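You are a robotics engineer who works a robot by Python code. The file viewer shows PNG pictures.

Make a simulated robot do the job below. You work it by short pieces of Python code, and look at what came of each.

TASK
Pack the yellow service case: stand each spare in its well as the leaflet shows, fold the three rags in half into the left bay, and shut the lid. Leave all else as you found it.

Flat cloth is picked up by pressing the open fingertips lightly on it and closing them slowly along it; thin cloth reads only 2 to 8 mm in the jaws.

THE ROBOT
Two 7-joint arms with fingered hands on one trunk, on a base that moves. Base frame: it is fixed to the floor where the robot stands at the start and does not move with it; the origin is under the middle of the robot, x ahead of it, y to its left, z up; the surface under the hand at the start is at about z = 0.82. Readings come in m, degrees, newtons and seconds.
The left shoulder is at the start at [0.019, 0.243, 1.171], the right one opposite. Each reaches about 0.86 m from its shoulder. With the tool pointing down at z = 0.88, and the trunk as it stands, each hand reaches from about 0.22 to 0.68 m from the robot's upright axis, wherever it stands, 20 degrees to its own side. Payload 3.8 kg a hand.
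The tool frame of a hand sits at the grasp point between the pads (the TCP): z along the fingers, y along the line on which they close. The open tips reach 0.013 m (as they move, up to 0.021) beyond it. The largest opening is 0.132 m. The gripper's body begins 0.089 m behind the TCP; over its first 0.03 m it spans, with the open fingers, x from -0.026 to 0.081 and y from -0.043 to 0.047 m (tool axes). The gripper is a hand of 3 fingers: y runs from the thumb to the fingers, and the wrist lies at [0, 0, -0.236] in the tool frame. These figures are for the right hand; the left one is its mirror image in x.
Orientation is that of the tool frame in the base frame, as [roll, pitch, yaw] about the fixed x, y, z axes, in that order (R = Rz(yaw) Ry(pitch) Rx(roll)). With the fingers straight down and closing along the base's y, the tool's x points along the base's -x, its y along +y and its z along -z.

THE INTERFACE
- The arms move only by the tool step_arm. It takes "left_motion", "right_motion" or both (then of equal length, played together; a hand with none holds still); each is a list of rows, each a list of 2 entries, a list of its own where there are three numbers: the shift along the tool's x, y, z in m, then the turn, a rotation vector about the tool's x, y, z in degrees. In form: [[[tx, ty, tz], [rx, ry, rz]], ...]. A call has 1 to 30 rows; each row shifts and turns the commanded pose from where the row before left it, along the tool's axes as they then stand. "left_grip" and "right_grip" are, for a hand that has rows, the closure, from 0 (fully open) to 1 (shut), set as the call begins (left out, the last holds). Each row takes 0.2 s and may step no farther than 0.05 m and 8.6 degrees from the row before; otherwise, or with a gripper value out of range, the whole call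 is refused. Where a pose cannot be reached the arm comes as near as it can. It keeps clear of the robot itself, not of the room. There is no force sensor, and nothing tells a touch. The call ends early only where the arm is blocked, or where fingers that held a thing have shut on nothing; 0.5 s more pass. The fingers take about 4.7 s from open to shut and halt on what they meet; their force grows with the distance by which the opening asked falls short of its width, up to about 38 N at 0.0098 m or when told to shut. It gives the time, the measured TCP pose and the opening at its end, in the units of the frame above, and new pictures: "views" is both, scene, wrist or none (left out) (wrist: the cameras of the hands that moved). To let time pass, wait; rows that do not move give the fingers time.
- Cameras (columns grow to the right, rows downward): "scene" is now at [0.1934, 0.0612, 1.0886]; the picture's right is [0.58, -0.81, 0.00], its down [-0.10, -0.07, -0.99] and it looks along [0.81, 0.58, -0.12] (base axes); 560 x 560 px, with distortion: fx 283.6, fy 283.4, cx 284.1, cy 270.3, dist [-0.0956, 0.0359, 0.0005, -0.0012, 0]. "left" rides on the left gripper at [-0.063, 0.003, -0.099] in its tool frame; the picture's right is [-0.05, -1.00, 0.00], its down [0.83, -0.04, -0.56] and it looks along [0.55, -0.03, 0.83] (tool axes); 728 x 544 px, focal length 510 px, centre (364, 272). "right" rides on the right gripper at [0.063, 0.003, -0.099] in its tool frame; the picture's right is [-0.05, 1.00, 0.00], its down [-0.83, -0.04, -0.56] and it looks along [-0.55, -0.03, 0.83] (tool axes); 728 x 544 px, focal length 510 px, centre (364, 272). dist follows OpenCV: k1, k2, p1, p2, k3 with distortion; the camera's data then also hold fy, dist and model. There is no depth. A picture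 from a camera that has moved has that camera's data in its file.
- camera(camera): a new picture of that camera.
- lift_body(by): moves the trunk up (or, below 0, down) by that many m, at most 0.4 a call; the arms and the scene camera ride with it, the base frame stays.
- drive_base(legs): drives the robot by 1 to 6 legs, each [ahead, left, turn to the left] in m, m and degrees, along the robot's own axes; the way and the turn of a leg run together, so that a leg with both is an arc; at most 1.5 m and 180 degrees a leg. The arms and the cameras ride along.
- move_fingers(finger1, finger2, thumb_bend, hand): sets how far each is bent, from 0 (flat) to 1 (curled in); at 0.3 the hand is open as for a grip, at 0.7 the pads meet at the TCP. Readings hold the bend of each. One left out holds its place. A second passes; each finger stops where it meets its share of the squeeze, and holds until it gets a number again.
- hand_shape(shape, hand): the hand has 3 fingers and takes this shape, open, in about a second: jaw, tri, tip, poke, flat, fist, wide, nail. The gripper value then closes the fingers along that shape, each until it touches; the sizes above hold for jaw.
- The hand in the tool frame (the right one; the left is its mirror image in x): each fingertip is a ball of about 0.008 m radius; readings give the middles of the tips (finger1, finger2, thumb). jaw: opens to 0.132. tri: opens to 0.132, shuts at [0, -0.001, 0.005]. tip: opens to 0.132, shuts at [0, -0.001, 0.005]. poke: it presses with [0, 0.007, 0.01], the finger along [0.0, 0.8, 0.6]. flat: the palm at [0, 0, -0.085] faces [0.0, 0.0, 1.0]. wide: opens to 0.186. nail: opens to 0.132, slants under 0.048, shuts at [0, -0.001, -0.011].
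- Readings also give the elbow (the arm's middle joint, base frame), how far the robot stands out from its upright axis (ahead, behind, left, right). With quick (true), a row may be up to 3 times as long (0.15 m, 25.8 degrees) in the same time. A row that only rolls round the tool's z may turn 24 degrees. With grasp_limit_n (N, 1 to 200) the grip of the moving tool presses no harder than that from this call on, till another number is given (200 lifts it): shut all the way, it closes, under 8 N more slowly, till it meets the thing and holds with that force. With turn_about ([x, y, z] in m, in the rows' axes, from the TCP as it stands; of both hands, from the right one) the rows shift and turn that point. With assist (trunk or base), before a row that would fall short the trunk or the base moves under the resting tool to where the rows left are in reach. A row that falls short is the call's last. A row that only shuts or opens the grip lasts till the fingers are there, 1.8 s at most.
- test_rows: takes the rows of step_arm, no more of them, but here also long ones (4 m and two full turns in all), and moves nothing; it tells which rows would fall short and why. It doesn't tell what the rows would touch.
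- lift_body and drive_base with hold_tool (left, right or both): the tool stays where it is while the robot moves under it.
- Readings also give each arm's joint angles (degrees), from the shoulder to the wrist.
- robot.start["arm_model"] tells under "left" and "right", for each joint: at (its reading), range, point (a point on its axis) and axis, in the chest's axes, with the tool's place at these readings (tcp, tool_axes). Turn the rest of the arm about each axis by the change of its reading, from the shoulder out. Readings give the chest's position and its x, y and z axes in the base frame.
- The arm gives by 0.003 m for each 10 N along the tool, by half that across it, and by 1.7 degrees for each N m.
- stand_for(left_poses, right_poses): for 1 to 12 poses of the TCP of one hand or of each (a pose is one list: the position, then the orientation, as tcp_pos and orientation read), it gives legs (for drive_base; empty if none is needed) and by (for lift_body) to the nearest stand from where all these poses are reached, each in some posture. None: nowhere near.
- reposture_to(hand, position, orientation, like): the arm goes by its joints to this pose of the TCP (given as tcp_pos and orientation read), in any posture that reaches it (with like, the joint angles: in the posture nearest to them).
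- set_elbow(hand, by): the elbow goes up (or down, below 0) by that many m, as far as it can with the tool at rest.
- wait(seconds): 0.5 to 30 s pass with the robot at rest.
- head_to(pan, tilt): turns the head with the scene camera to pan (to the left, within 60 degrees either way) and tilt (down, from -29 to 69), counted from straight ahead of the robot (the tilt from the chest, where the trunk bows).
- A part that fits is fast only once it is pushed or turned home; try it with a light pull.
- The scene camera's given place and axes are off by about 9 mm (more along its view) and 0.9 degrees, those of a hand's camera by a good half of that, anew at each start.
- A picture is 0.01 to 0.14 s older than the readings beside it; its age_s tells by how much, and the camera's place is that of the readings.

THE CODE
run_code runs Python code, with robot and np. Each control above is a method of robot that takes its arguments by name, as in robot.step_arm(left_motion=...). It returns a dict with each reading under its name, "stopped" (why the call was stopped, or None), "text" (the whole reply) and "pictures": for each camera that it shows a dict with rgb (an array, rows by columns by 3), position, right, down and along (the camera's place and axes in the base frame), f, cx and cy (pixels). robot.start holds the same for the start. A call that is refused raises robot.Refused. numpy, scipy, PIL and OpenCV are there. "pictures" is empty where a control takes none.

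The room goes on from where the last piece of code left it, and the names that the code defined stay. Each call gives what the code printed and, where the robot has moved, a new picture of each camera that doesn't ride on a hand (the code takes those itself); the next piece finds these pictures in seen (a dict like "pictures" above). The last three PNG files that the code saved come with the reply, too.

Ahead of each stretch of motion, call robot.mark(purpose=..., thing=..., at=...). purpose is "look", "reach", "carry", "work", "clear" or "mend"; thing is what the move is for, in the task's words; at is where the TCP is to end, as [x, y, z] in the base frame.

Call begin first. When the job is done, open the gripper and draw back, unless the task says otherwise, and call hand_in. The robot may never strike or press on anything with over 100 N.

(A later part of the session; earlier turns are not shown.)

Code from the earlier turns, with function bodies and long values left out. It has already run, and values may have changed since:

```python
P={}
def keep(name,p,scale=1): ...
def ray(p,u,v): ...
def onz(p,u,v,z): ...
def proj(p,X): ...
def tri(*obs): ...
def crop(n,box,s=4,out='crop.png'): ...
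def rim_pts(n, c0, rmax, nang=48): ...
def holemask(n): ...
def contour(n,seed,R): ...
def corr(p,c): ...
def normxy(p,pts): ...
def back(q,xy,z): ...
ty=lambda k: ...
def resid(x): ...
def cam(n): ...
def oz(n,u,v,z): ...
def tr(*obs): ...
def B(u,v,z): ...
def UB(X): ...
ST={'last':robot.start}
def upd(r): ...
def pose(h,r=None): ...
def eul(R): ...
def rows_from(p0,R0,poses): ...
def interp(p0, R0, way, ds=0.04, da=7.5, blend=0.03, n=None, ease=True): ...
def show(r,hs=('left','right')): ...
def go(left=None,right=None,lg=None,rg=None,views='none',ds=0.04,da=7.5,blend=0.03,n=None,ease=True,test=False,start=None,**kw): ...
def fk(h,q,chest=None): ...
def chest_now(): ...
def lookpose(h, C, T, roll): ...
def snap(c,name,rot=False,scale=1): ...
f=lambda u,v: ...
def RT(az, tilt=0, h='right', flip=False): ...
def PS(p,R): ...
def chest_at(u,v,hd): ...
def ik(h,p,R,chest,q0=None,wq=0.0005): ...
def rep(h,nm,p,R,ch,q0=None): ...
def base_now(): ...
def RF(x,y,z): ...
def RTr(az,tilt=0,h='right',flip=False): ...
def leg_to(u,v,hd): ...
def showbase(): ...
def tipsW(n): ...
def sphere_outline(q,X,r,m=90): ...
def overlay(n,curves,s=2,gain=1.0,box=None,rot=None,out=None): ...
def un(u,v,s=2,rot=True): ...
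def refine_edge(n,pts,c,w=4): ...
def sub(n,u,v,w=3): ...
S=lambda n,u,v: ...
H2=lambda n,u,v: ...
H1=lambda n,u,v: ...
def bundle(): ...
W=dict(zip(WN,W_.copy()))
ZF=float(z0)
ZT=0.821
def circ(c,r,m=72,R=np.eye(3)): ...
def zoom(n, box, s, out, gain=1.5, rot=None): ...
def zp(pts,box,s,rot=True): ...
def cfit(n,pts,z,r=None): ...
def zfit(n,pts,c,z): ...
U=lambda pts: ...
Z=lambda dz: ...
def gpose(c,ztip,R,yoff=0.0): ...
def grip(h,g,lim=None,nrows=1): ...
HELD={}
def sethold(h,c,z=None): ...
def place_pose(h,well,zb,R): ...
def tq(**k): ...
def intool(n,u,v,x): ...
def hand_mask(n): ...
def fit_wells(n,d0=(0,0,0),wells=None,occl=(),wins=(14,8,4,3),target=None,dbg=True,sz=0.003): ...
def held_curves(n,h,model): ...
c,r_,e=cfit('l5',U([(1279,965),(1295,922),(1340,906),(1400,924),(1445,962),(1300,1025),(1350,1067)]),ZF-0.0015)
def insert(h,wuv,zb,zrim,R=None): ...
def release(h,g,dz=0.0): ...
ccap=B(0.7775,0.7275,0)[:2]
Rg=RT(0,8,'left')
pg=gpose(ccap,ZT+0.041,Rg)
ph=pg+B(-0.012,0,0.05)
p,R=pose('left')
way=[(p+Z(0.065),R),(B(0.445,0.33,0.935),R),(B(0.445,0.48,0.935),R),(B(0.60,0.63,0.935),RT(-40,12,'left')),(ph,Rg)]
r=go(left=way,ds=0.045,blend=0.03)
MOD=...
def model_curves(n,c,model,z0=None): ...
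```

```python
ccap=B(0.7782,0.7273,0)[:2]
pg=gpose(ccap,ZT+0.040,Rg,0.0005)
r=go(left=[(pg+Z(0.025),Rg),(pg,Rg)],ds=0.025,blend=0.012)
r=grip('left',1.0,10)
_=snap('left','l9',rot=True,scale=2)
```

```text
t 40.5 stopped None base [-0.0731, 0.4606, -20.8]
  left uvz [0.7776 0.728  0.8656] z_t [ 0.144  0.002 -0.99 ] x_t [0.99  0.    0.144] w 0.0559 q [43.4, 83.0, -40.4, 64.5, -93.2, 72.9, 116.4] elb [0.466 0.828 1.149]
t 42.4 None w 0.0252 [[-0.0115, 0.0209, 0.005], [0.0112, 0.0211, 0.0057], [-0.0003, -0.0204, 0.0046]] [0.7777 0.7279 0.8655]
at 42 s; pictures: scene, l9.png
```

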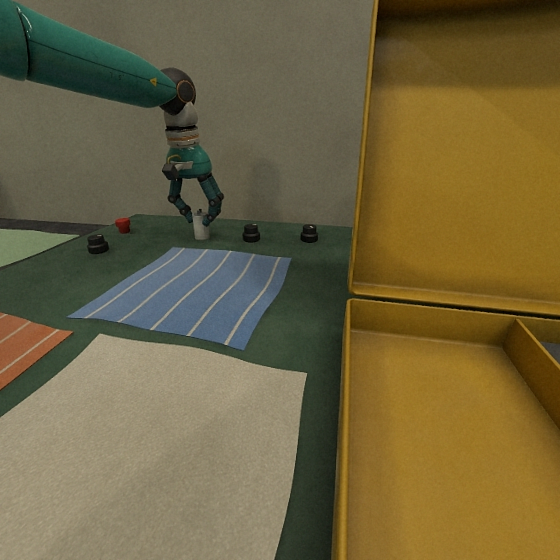

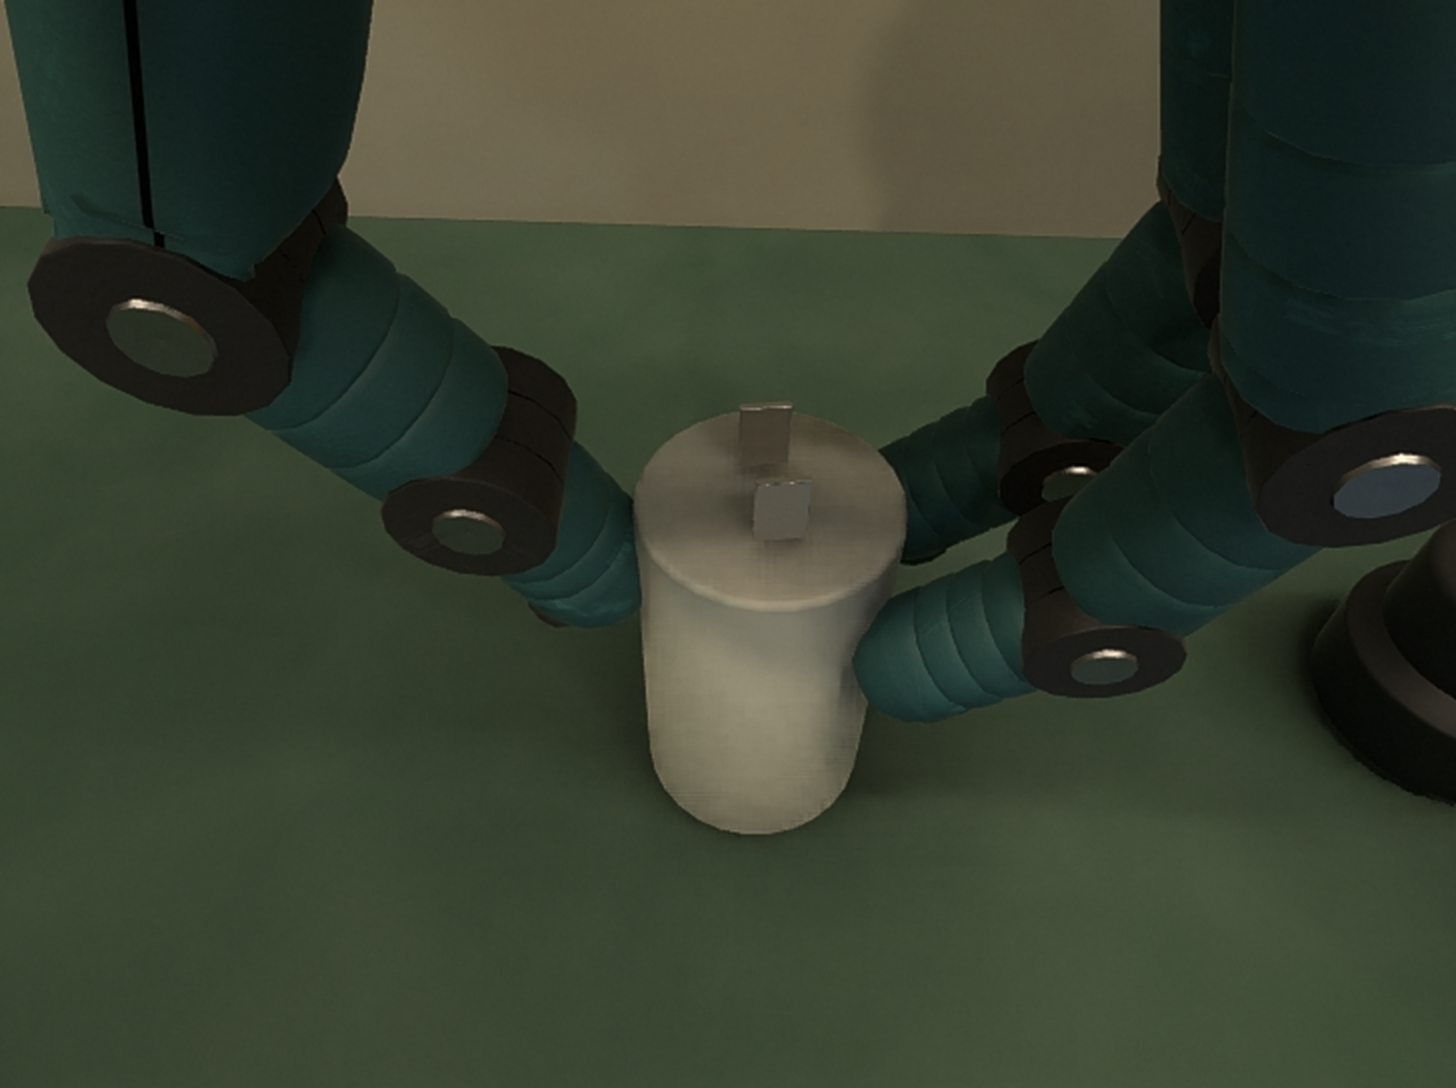

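```python
pts=refine_edge('l9',U([(653,765),(675,803),(715,827),(755,834),(800,822),(835,795),(852,760)]),np.array(un(752,750)),2)
c,r_,e=cfit('l9',pts,ZT); print('cap',UB(np.r_[c,0]),r_,e); print(zfit('l9',U([(635,510),(660,450),(720,416),(830,424),(885,462),(906,520)]),c,0.874))
sethold('left',c)
pe=RF(0.33,0.30,0.97); Re=RTr(-15,8,'left')
way=[(pg+Z(0.07),Rg),(pe,Re)]
ok,tx=tq(left=way,ds=0.045); print(tx,UB(pe))
if ok:
    robot.mark(purpose='carry',thing='capacitor',at=pe.tolist())
    r=go(left=way,ds=0.045)
    robot.mark(purpose='reach',thing='float',at=B(0.475,-0.27,1.03).tolist())
    r=upd(robot.drive_base(legs=[leg_to(0.04,-0.17,35)])); show(r); showbase()
    r=upd(robot.head_to(pan=-30,tilt=30)); keep('s6',r['pictures']['scene'],1)
    _=snap('right','r2',rot=True,scale=2)
```

```text
cap [0.779  0.7276 0.    ] 0.015871141740365104 4.812284553664184e-05
(np.float64(0.05256904556429565), np.float64(0.015761997113824377), np.float64(0.0009026732329618439))
held {'o': array([-0.0051,  0.0004,  0.0442]), 'a': array([ 0.1444, -0.0017, -0.9895])}
every row is in reach [0.4836 0.5218 0.97  ]
t 45.1 stopped None base [-0.0731, 0.4606, -20.8]
  left uvz [0.483  0.523  0.9706] z_t [ 0.089 -0.104 -0.991] x_t [ 0.634 -0.761  0.137] w 0.0252 q [48.1, 94.3, -31.7, 137.6, -88.2, 82.2, 133.7] elb [0.451 0.847 1.212]
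t 54.8 stopped stopped in leg 1: the robot was blocked (the scanner: something stands in the base's way); the commanded pose is now the measured one base [0.0479, -0.1109, 45.8]
  left uvz [0.1457 0.3118 0.9713] z_t [ 0.132  0.038 -0.991] x_t [0.951 0.276 0.137] w 0.0252 q [48.1, 94.2, -31.7, 137.5, -88.1, 82.2, 133.6] elb [-0.164  0.411  1.212]
  right uvz [ 0.4494 -0.2426  1.0288] z_t [-0.005  0.004 -1.   ] x_t [-0.958 -0.286  0.003] w 0.1318 q [90.5, 106.4, -69.7, 135.8, 108.8, -84.4, -24.6] elb [ 0.381 -0.534  1.284]
base uv [ 0.0194 -0.1192  0.    ] hd 31.699999999999996
at 57 s; pictures: scene, s6.png, r2.png
```

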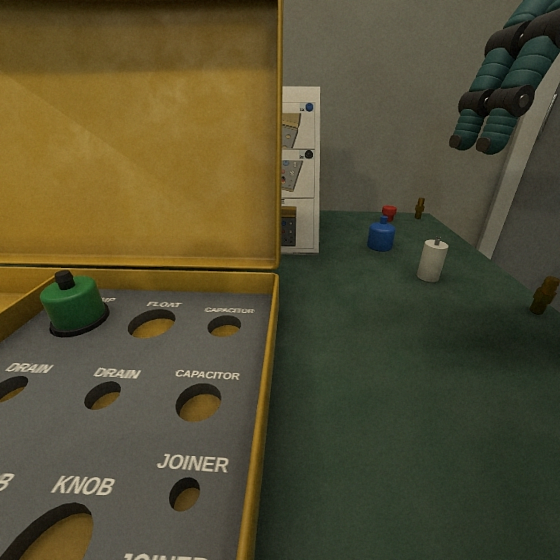

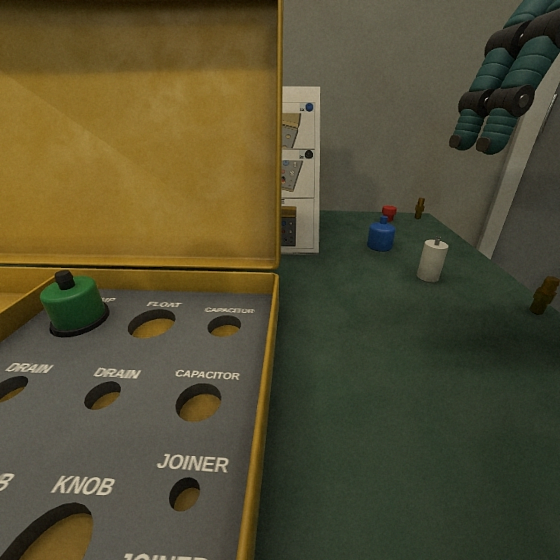

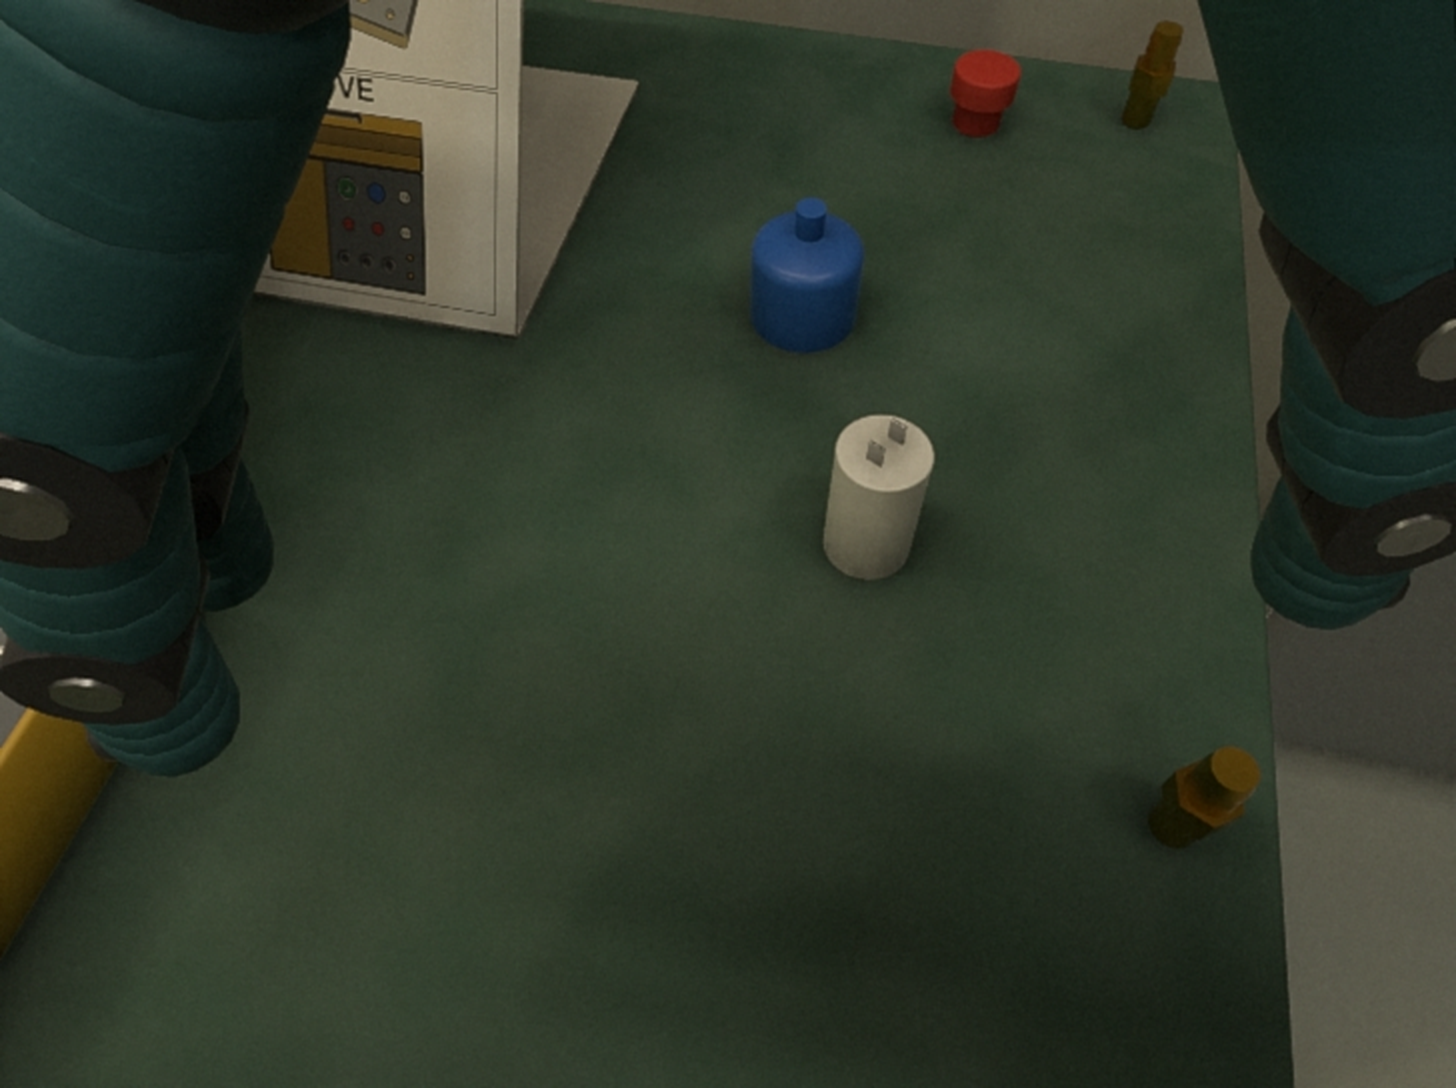

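```python
def bfit(n,pts,cen,z=None,r=None,w=2):
    pts=refine_edge(n,U(pts),np.array(un(*cen)),w); c,r_,e=cfit(n,pts,ZT if z is None else z,r); print(n,'uv',UB(np.r_[c,0])[:2],'r',round(r_,4),'e',round(e,4)); return c
cfl=bfit('r2',[(754,320),(770,340),(803,350),(838,340),(854,318)],(804,305))
print(zfit('r2',U([(796,209),(811,199),(826,209),(811,219)]),cfl,0.876))
cc2=bfit('r2',[(824,548),(840,568),(868,577),(897,568),(912,545)],(868,537))
cc2=bfit('r2',[(836,453),(850,426),(886,416),(920,428),(934,455)],(885,453),ZT+.053)
cdr=bfit('r2',[(953,70),(965,56),(988,51),(1012,57),(1020,70)],(987,70),ZT+.0285)
cj2=bfit('r2',[(1212,770),(1218,754),(1235,747),(1252,754),(1259,771),(1236,793)],(1235,770),ZT+.05)
bfit('r2',[(1151,828),(1160,842),(1175,847),(1192,840)],(1173,825))
cj1=bfit('r2',[(1123,121),(1129,126),(1137,128),(1146,125),(1150,120)],(1137,116))
print(UB(tr(('r2',*un(1170,29)),('r0',233,514),('s1',337,202))[0]), UB(tr(('r2',*un(1235,770)),('s1',447,260.5),('s4',165.5,140.5))[0]))
for nm,c,zt in [('float',cfl,.028),('drain',cdr,.023),('j1',cj1,.04)]:
    for tl in (0,10,15,20,25,30):
        Rg=RT(5,tl); pg=gpose(c,ZT+zt,Rg); ok,tx=tq(right=[(pg+Z(.06),Rg),(pg,Rg)])
        print(nm,tl,tx)
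        if ok: break
```

```text
r2 uv [ 0.7129 -0.2087] r 0.0233 e 0.0003
(np.float64(0.055797940341403174), np.float64(0.005968326957631666), np.float64(0.00021591827481403942))
r2 uv [ 0.6004 -0.2549] r 0.0166 e 0.0003
r2 uv [ 0.6006 -0.2551] r 0.0163 e 0.0
r2 uv [ 0.8708 -0.2685] r 0.0159 e 0.0001
r2 uv [ 0.5152 -0.3651] r 0.0064 e 0.0001
r2 uv [ 0.516  -0.3659] r 0.0076 e 0.0001
r2 uv [ 0.8885 -0.3482] r 0.0075 e 0.0007
[ 0.8915 -0.3495  0.868 ] [ 0.5156 -0.3653  0.8699]
float 0 every row is in reach
drain 0 right hand would fall short: row 11, 12, 13 (row 11: the arm is stretched; short by 0.032 m and 1.0 degrees; no clear posture reaches the last pose from here; it does wit
drain 10 right hand would fall short: row 12, 13 (row 12: the arm is stretched; short by 0.028 m and 1.0 degrees; the last pose is in reach with the trunk moved by -0.05 m; with a
drain 15 right hand would fall short: row 12, 13 (row 12: the arm is stretched; short by 0.004 m and 0.0 degrees; the last pose is in reach with the trunk moved by -0.05 m; with a
drain 20 every row is in reach
j1 0 right hand would fall short: row 10, 11, 12, 13 (row 10: the arm is stretched; short by 0.005 m and 0.0 degrees; no clear posture reaches the last pose from here; it does
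j1 10 right hand would fall short: row 11, 12, 13 (row 11: the arm is stretched; short by 0.007 m and 0.0 degrees; no clear posture reaches the last pose from here; it does wit
j1 15 right hand would fall short: row 12, 13 (row 12: the arm is stretched; short by 0.023 m and 1.0 degrees; the last pose is in reach with the trunk moved by -0.05 m; with a
j1 20 right hand would fall short: row 13 (row 13: the arm is stretched; short by 0.036 m and 1.0 degrees; the last pose is in reach with the trunk moved by -0.05 m; with assis
j1 25 every row is in reach
at 57 s; pictures: scene
```

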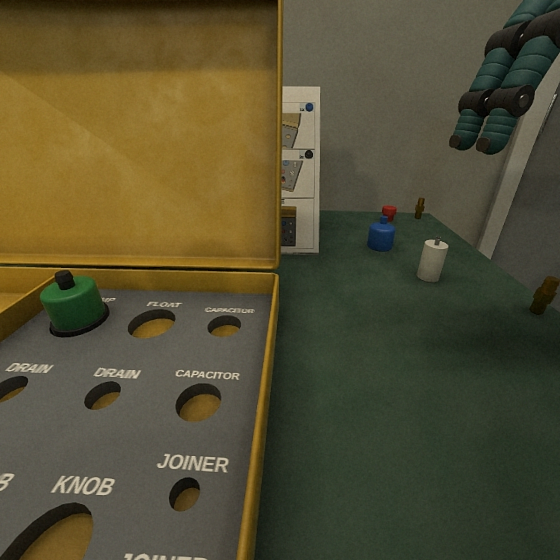

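```python
Rg=RT(10,4); pg=gpose(cfl,ZT+0.029,Rg); ph=pg+B(-0.010,0,0.055)
robot.mark(purpose='reach',thing='float',at=pg.tolist())
r=go(right=[(ph+B(-0.04,-0.01,0.04),Rg),(ph,Rg)],rg=0.46,ds=0.04)
_=snap('right','r3',rot=True)
MOD['float']=[(0,.0225),(.034,.0225),(.056,.0058)]
cv=[(sphere_outline(cam('r3'),X,0.008),(255,255,0)) for X in tipsW('r3')]
_=overlay('r3',cv+model_curves('r3',cfl,MOD['float']),gain=1.5)
```

```text
t 59.0 stopped None base [0.0479, -0.1109, 45.8]
  right uvz [ 0.7028 -0.2084  0.9098] z_t [ 0.067  0.012 -0.998] x_t [-0.982 -0.175 -0.068] w 0.0712 q [80.4, 76.3, -77.0, 78.3, 94.5, -75.5, -48.6] elb [ 0.479 -0.419  1.202]
at 59 s; pictures: scene, r3.png, ov_r3.png
```

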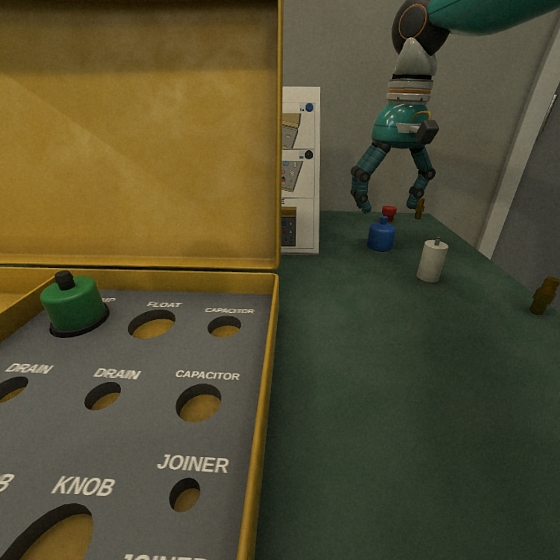

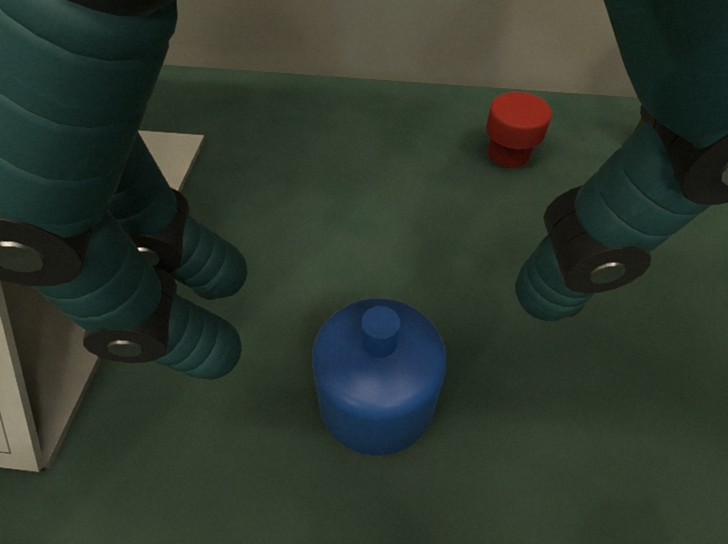

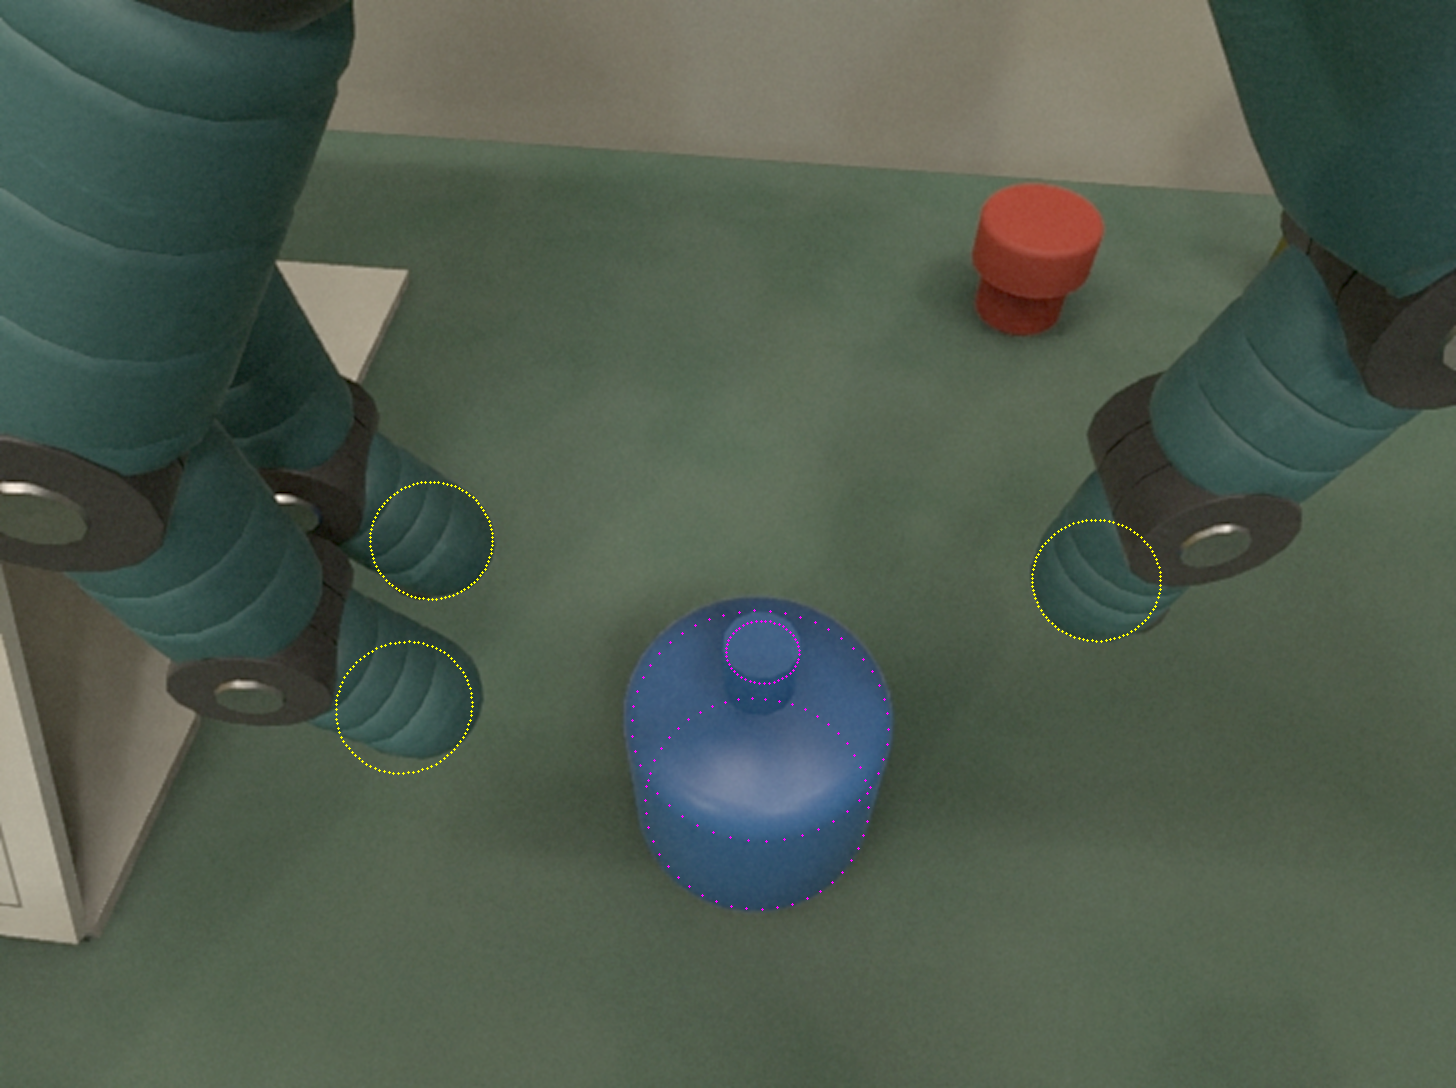

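```python
def T2(*o):
    X,e=tr(*[(n,*un(u,v)) for n,u,v in o]); print(UB(X),e); return X
T2(('r2',811,209),('r3',762,645)); T2(('r2',987,70),('r3',1041,220)); T2(('r2',638,81),('r3',408,270)); T2(('r2',518,335),('r3',80,941))
fb3=[(640,835),(665,875),(710,903),(755,910),(800,901),(845,868),(868,825)]
for z in (0.821,0.823,0.825):
    print(z); bfit('r3',fb3,(755,800),z); bfit('r2',[(754,320),(770,340),(803,350),(838,340),(854,318)],(804,305),z)
    bfit('r3',[(976,305),(990,325),(1020,333),(1047,327),(1060,312)],(1018,300),z)
    bfit('r3',[(980,213),(1000,191),(1040,184),(1082,197),(1102,226)],(1041,220),z+.0285); bfit('r2',[(953,70),(965,56),(988,51),(1012,57),(1020,70)],(987,70),z+.0285)
```

```text
[ 0.7156 -0.2085  0.8747] [0.0, 0.0]
[ 0.8752 -0.2692  0.8472] [0.0014, 0.0014]
[ 0.868  -0.0875  0.8206] [0.0016, 0.0016]
[ 0.6682 -0.0922  0.8268] [0.0016, 0.0016]
0.821
r3 uv [ 0.7138 -0.2079] r 0.0237 e 0.0001
r2 uv [ 0.7129 -0.2087] r 0.0233 e 0.0003
r3 uv [ 0.8724 -0.269 ] r 0.012 e 0.0003
r3 uv [ 0.8752 -0.2696] r 0.0163 e 0.0001
r2 uv [ 0.8708 -0.2685] r 0.0159 e 0.0001
0.823
r3 uv [ 0.7129 -0.2079] r 0.0234 e 0.0001
r2 uv [ 0.7109 -0.209 ] r 0.0231 e 0.0003
r3 uv [ 0.8699 -0.2684] r 0.0119 e 0.0003
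r3 uv [ 0.8723 -0.2689] r 0.0161 e 0.0
r2 uv [ 0.8674 -0.2684] r 0.0158 e 0.0001
0.825
r3 uv [ 0.712 -0.208] r 0.0232 e 0.0001
r2 uv [ 0.7088 -0.2093] r 0.023 e 0.0003
r3 uv [ 0.8674 -0.2679] r 0.0118 e 0.0003
r3 uv [ 0.8693 -0.2682] r 0.0159 e 0.0
r2 uv [ 0.8641 -0.2683] r 0.0157 e 0.0001
at 59 s; pictures: none, as the robot has not moved
```

```python
cfl=B(0.7143,-0.208,0)[:2]
pg=gpose(cfl,ZT+0.028,Rg,0.0005)
r=go(right=[(pg+Z(0.025),Rg),(pg,Rg)],ds=0.025,blend=0.012)
r=grip('right',1.0,9)
_=snap('right','r4',rot=True,scale=1); overlay('r4',[],gain=1.6);
```

```text
t 60.1 stopped None base [0.0479, -0.1109, 45.8]
  right uvz [ 0.7142 -0.2089  0.8543] z_t [ 0.069  0.012 -0.998] x_t [-0.982 -0.173 -0.07 ] w 0.0712 q [75.5, 71.5, -77.3, 72.1, 92.8, -70.4, -51.1] elb [ 0.485 -0.405  1.172]
t 62.4 None w 0.0374 [[0.0121, 0.0292, 0.0048], [-0.0119, 0.0267, 0.0054], [0.0001, -0.0273, 0.0039]] [ 0.7143 -0.2091  0.8543]
at 62 s; pictures: scene, r4.png, ov_r4.png
```

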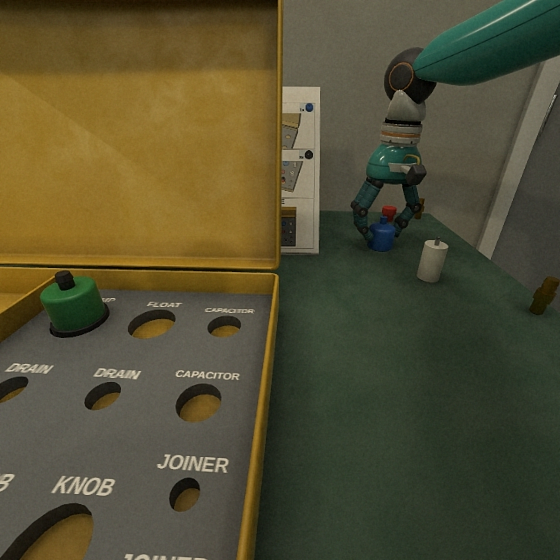

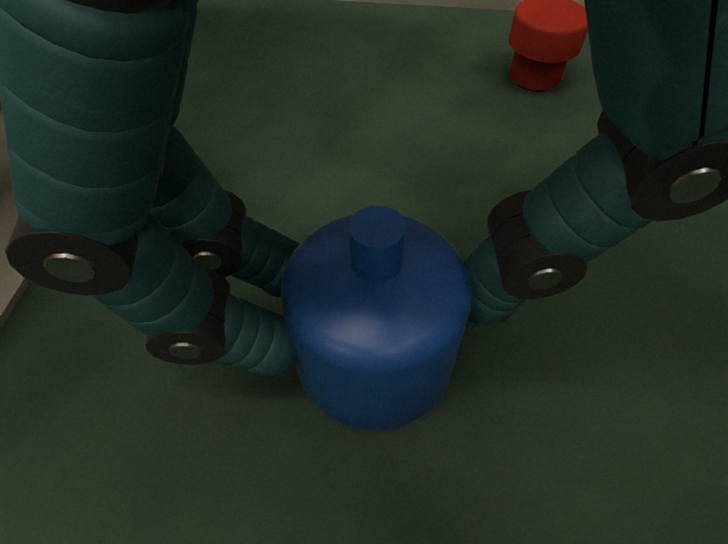

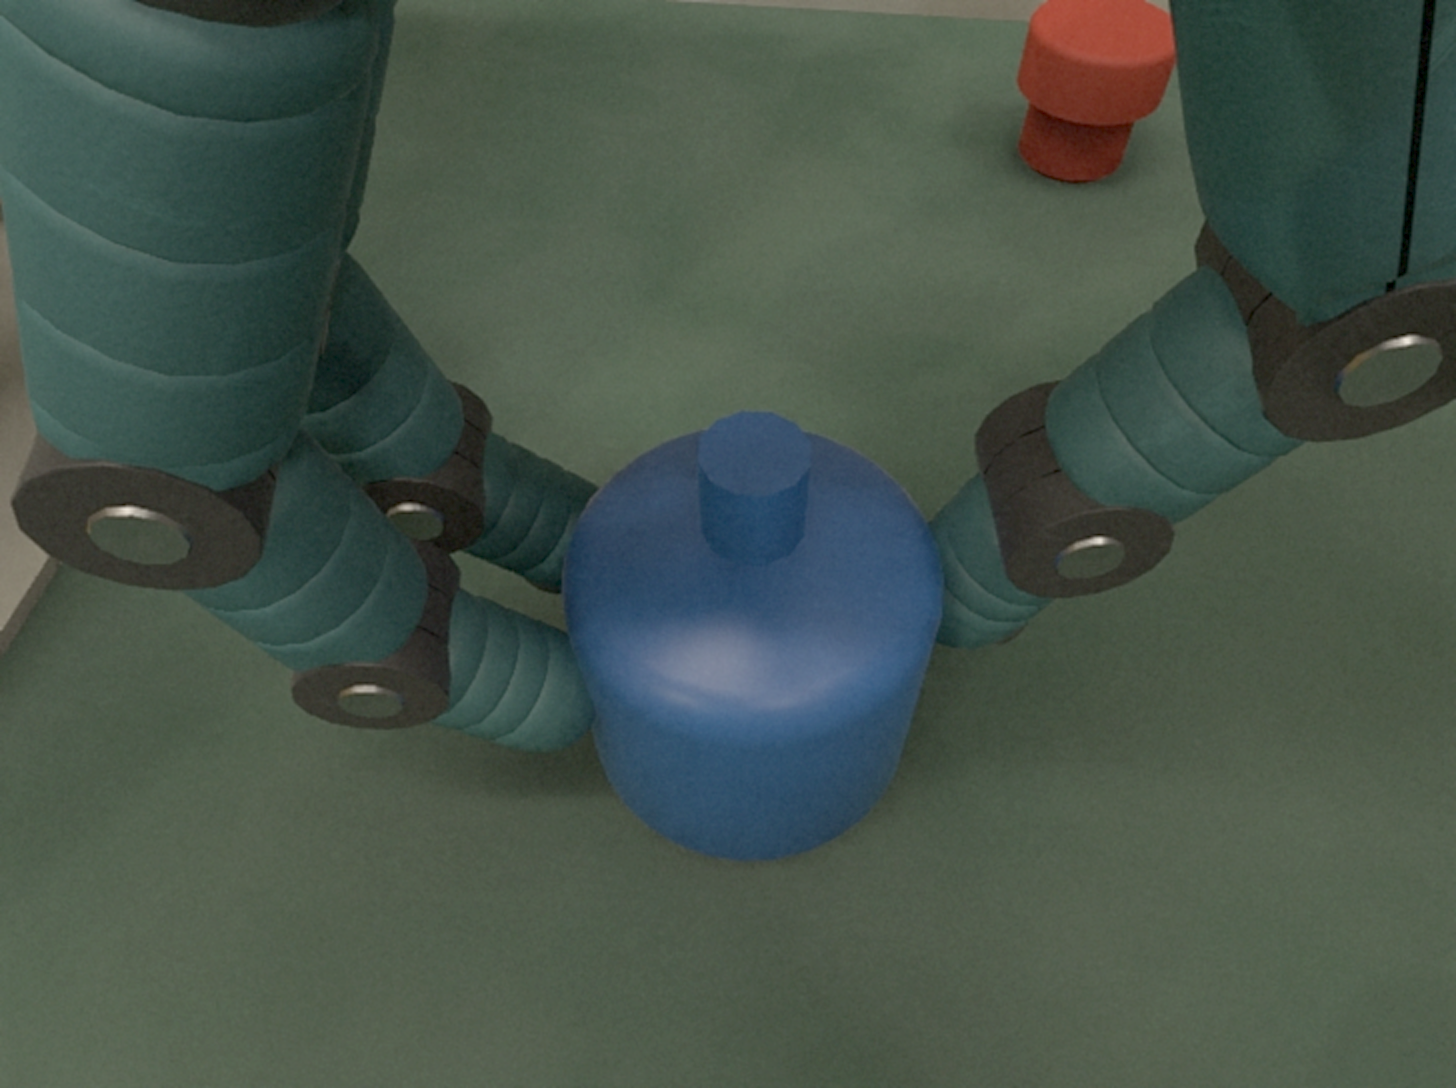

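```python
fb4=[(603,765),(640,817),(695,850),(752,860),(810,850),(865,812),(897,765)]
for z in (0.821,0.823,0.825): c=bfit('r4',fb4,(752,720),z)
print(zfit('r4',U([(699,452),(752,412),(810,450),(755,495)]),bfit('r4',fb4,(752,720)),0.876))
def tipcentre(h):
    t=np.array(ST['last'][h+'_fingertips']); A=2*(t[1:,:2]-t[0,:2]); b=(t[1:,:2]**2).sum(1)-(t[0,:2]**2).sum(); c=np.linalg.solve(A,b)
    p,R=pose(h); print('tip circle',c,np.linalg.norm(t[0,:2]-c)-0.008,UB(p+R@np.r_[c,0.005]))
tipcentre('right')
sethold('right',bfit('r4',fb4,(752,720),0.823),0.823)
Rw=RT(55,4); pw=place_pose('right',W['float'],ZF+0.016,Rw); z=0.935
way=[(pg+Z(0.08),Rg),(B(0.53,-0.17,z),RT(35,4)),(B(0.435,-0.10,z),Rw),(B(0.44,0.03,z),Rw),(pw+Z(0.03),Rw),(pw,Rw)]
ok,tx=tq(right=way,ds=0.045,blend=0.03); print(tx)
if ok:
    robot.mark(purpose='carry',thing='float',at=place_pose('right',W['float'],0.828,Rw).tolist())
    r=go(right=way,ds=0.045,blend=0.03)
    _=snap('right','r5',rot=True)
    d,cv=fit_wells('r5',wells=['float','drain1','drain2'],occl=[[(540,400),(960,400),(905,765),(870,820),(752,868),(635,822),(595,765)]],target='float')
    _=overlay('r5',cv+held_curves('r5','right',[(0,.023),(.054,.006)]),gain=1.9)
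```

```text
r4 uv [ 0.7144 -0.2084] r 0.0237 e 0.0001
r4 uv [ 0.7134 -0.2085] r 0.0234 e 0.0001
r4 uv [ 0.7123 -0.2086] r 0.023 e 0.0001
r4 uv [ 0.7144 -0.2084] r 0.0237 e 0.0001
(np.float64(0.057509508849712176), np.float64(0.006067073238241325), np.float64(5.321955834456174e-05))
tip circle [0.0028 0.0016] 0.021071754030268793 [ 0.7115 -0.2079  0.8491]
r4 uv [ 0.7134 -0.2085] r 0.0234 e 0.0001
held {'o': array([0.003 , 0.0008, 0.0312]), 'a': array([-0.0698,  0.    , -0.9976])}
every row is in reach
t 66.0 stopped None base [0.0479, -0.1109, 45.8]
  right uvz [0.4527 0.0968 0.8879] z_t [ 0.041  0.059 -0.997] x_t [-0.571 -0.818 -0.071] w 0.0374 q [91.5, 38.9, -79.8, 92.8, 84.3, -78.6, -40.0] elb [ 0.488 -0.209  1.17 ]
r5 shift uvz mm [ 0.  -1.   2.8] {'float': 22, 'drain1': 25, 'drain2': 13}
held bottom [0.4517 0.0967 0.8566] lean 0.1
at 66 s; pictures: scene, r5.png, ov_r5.png
```

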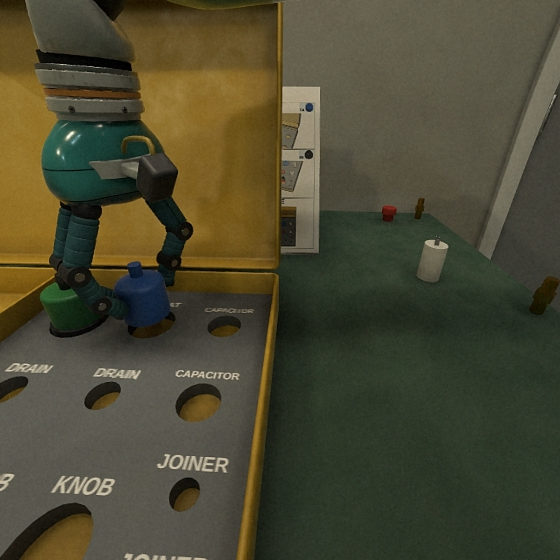

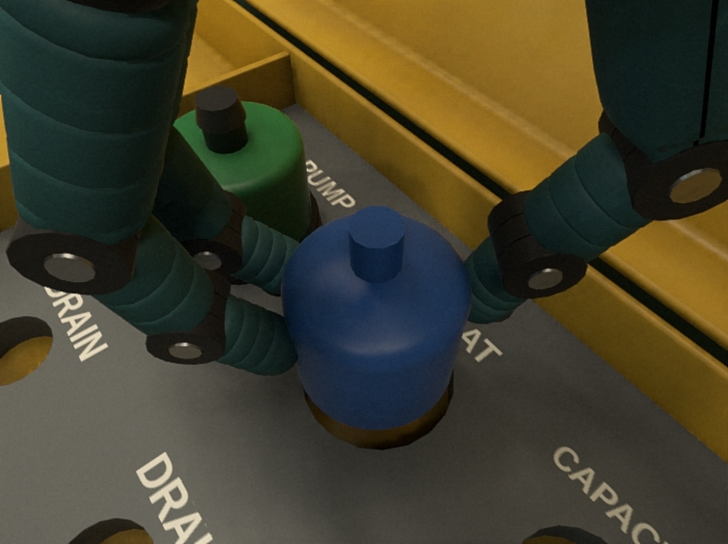

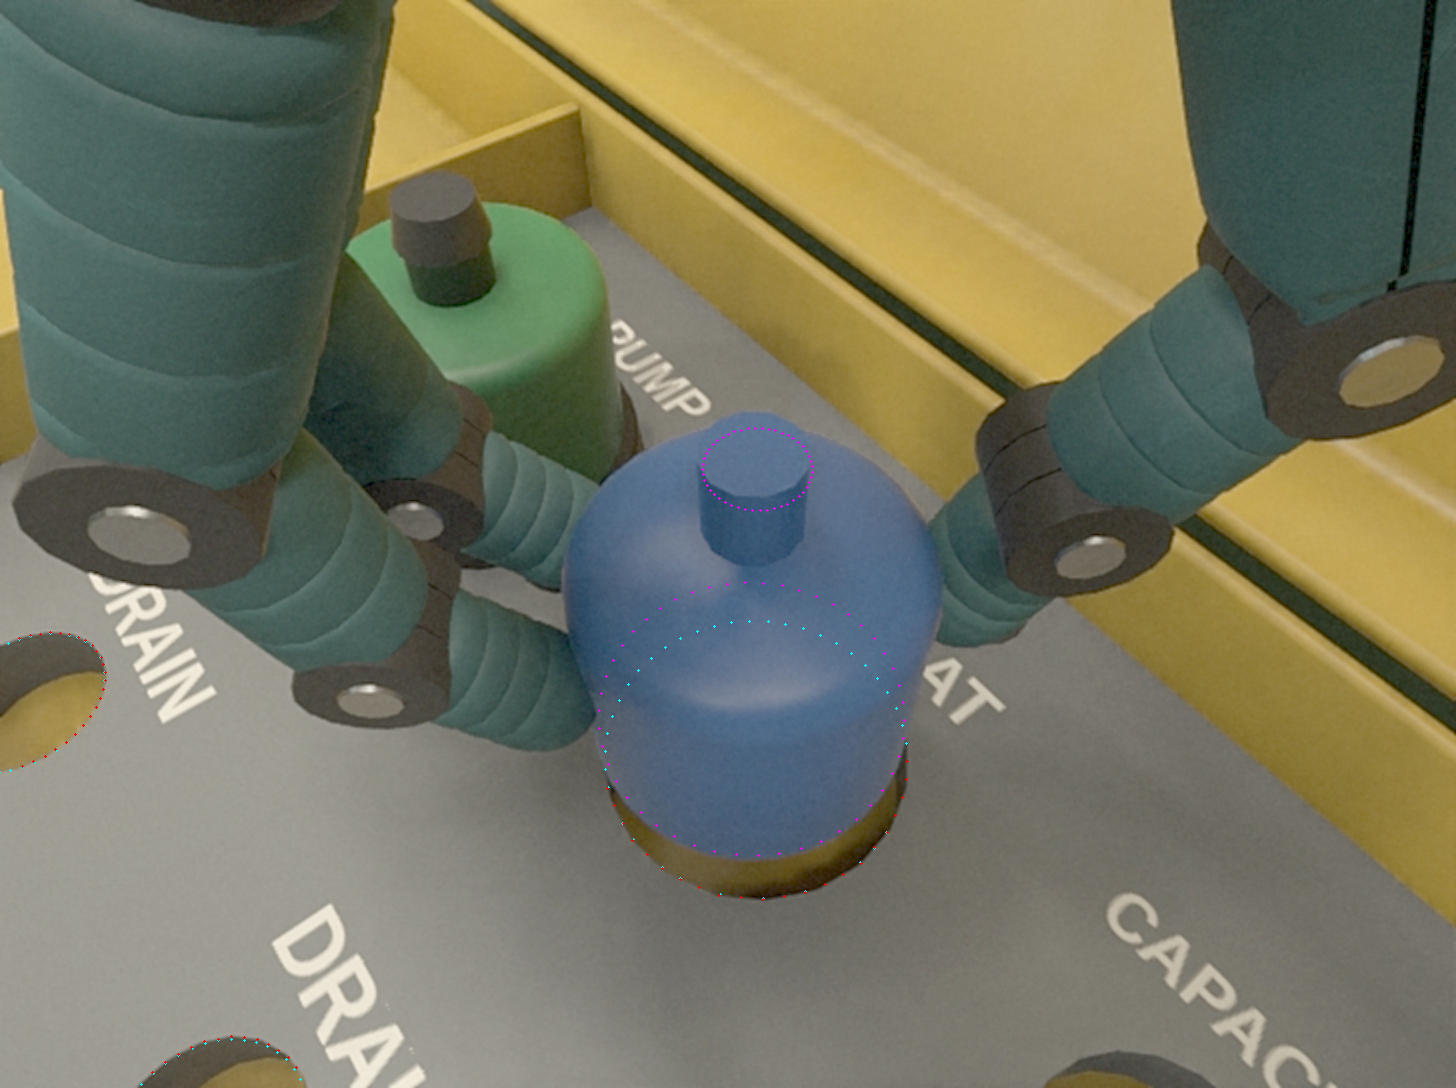

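```python
X=T2(('r3',762,645),('r4',754,453)); T2(('r2',811,209),('r3',762,645),('r4',754,453))
T2(('r3',1020,333),('r4',1075,181))
for z in (0.821,0.823,0.825,0.827):
    bfit('r3',fb3,(755,800),z); bfit('r4',fb4,(752,720),z)
for z in (0.874,0.877,0.880):
    print(z,UB(oz('r3',*un(762,645),z)),UB(oz('r4',*un(754,453),z)))
fw=[(612,795),(635,840),(680,878),(725,894),(765,898),(810,890),(860,860),(895,815),(906,770)]
for dz in (0,0.002,0.003,0.004): bfit('r5',fw,(757,760),ZF+dz)
```

```text
[ 0.7107 -0.2087  0.8825] [0.0001, 0.0001]
[ 0.7158 -0.2084  0.8753] [0.0006, 0.0005, 0.0011]
[ 0.8577 -0.2687  0.8239] [0.0003, 0.0003]
r3 uv [ 0.7138 -0.2079] r 0.0237 e 0.0001
r4 uv [ 0.7144 -0.2084] r 0.0237 e 0.0001
r3 uv [ 0.7129 -0.2079] r 0.0234 e 0.0001
r4 uv [ 0.7134 -0.2085] r 0.0234 e 0.0001
r3 uv [ 0.712 -0.208] r 0.0232 e 0.0001
r4 uv [ 0.7123 -0.2086] r 0.023 e 0.0001
r3 uv [ 0.7111 -0.2081] r 0.023 e 0.0001
r4 uv [ 0.7112 -0.2086] r 0.0227 e 0.0001
0.874 [ 0.7159 -0.2084  0.874 ] [ 0.7184 -0.2079  0.874 ]
0.877 [ 0.7141 -0.2085  0.877 ] [ 0.7157 -0.2082  0.877 ]
0.88 [ 0.7122 -0.2087  0.88  ] [ 0.7129 -0.2084  0.88  ]
r5 uv [0.4525 0.0963] r 0.0245 e 0.0002
r5 uv [0.4519 0.0956] r 0.0242 e 0.0002
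r5 uv [0.4515 0.0952] r 0.024 e 0.0002
r5 uv [0.4512 0.0948] r 0.0239 e 0.0002
at 66 s; pictures: none, as the robot has not moved
```

```python
def sethold_n(h,n,cuv,z):
    p,R=pose(h,P[n]['state']); HELD[h]=dict(o=R.T@(B(cuv[0],cuv[1],z)-p),a=R.T@np.array([0,0,1.])); print(HELD[h])
sethold_n('right','r4',(0.7116,-0.2085),0.824)
r=insert('right',(0.4516,0.0953),0.831,ZF+0.003)
_=snap('right','r6',rot=True); overlay('r6',[],gain=1.7);
```

```text
{'o': array([0.0046, 0.0011, 0.03  ]), 'a': array([-0.0698,  0.    , -0.9976])}
t 67.6 stopped None base [0.0479, -0.1109, 45.8]
  right uvz [0.4545 0.0974 0.8615] z_t [ 0.041  0.059 -0.997] x_t [-0.571 -0.818 -0.071] w 0.0374 q [89.2, 37.7, -80.9, 91.3, 82.0, -76.6, -40.4] elb [ 0.486 -0.207  1.155]
want [0.4539 0.0967 0.8613] bottom at [0.4522 0.096  0.8312]
at 68 s; pictures: scene, r6.png, ov_r6.png
```

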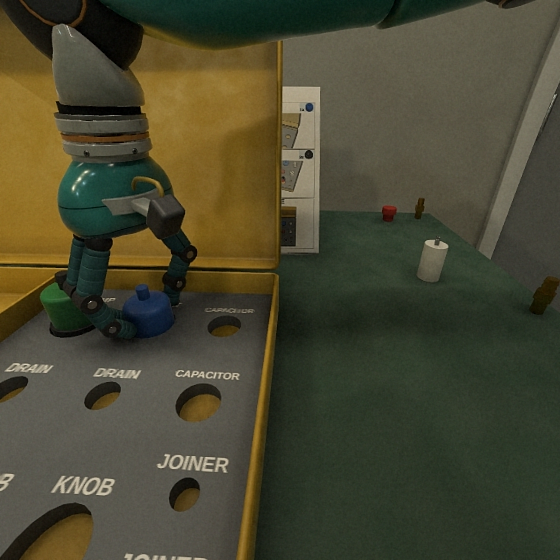

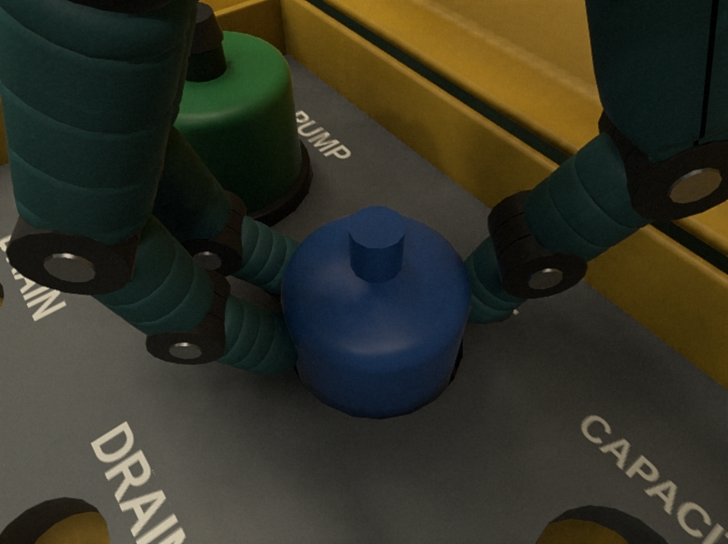

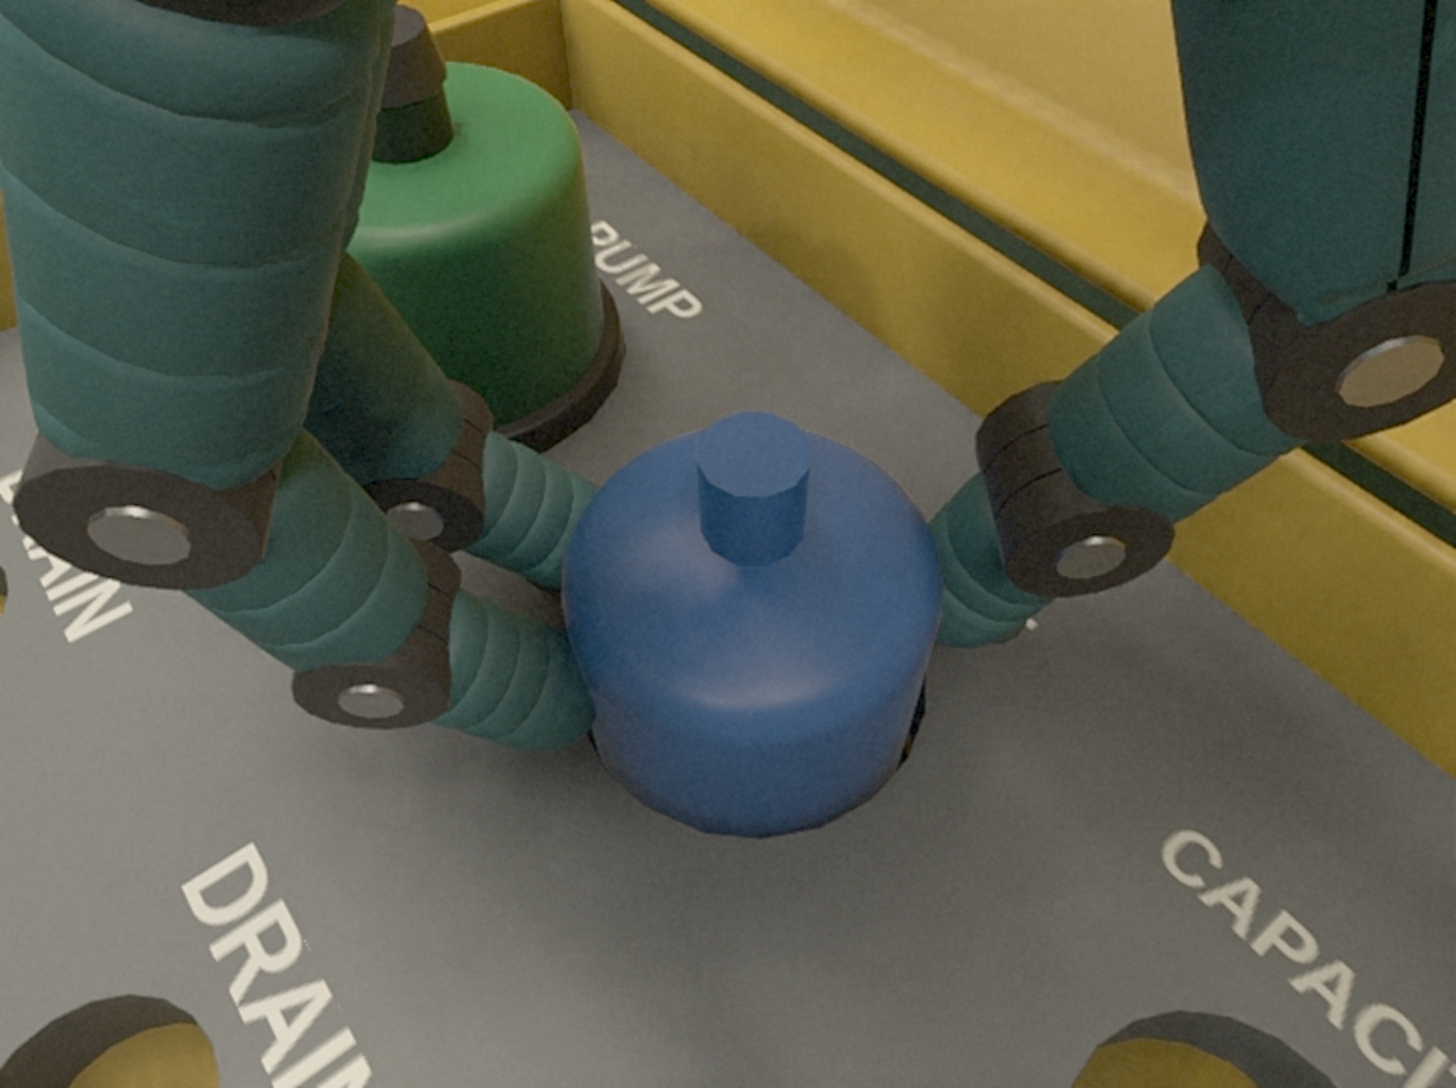

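```python
def letgo(h,g,dz=-0.001,n=3):
    p,R=pose(h)
    r=upd(robot.step_arm(**{h+'_motion':rows_from(p,R,[(p+Z(dz),R)])+[[[0,0,0],[0,0,0]]]*n,h+'_grip':g})); print('open',r[h+'_grip_width'],r['stopped']); return r
ZTR=0.824
cc2=bfit('r2',[(836,453),(850,426),(886,416),(920,428),(934,455)],(885,453),ZTR+.053)
robot.mark(purpose='clear',thing='float',at=(pose('right')[0]+Z(0.06)).tolist())
letgo('right',0.60)
Rg=RT(10,0); pg=gpose(cc2,ZTR+0.040,Rg); ph=pg+B(-0.010,0,0.05)
p,R=pose('right')
wayR=[(p+Z(0.07),R),(B(0.44,0.02,0.94),R),(B(0.44,-0.11,0.94),RT(50,2)),(ph,Rg)]
RwL=RT(-20,8,'left'); pw=place_pose('left',W['cap1'],ZF+0.014,RwL)
wayL=[(B(0.26,0.17,0.97),RT(-5,8,'left')),(pw+Z(0.05),RwL),(pw,RwL)]
pa=interp(*pose('right'),wayR,0.04,blend=0.025); pb=interp(*pose('left'),wayL,0.04,blend=0.025); m=max(len(pa),len(pb))
pa=interp(*pose('right'),wayR,0.04,blend=0.025,n=m); pb=interp(*pose('left'),wayL,0.04,blend=0.025,n=m)
print([round(np.linalg.norm(a[0]-b[0]),2) for a,b in zip(pa,pb)])
print(tq(left=wayL,right=wayR,blend=0.025))
```

```text
r2 uv [ 0.5982 -0.2551] r 0.0161 e 0.0
open 0.0517 None
[np.float64(0.37), np.float64(0.33), np.float64(0.3), np.float64(0.29), np.float64(0.27), np.float64(0.26), np.float64(0.26), np.float64(0.26), np.float64(0.26), np.float64(0.27), np.float64(0.27), np.float64(0.27), np.float64(0.29), np.float64(0.31)]
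(True, 'every row is in reach')
at 69 s; pictures: scene
```

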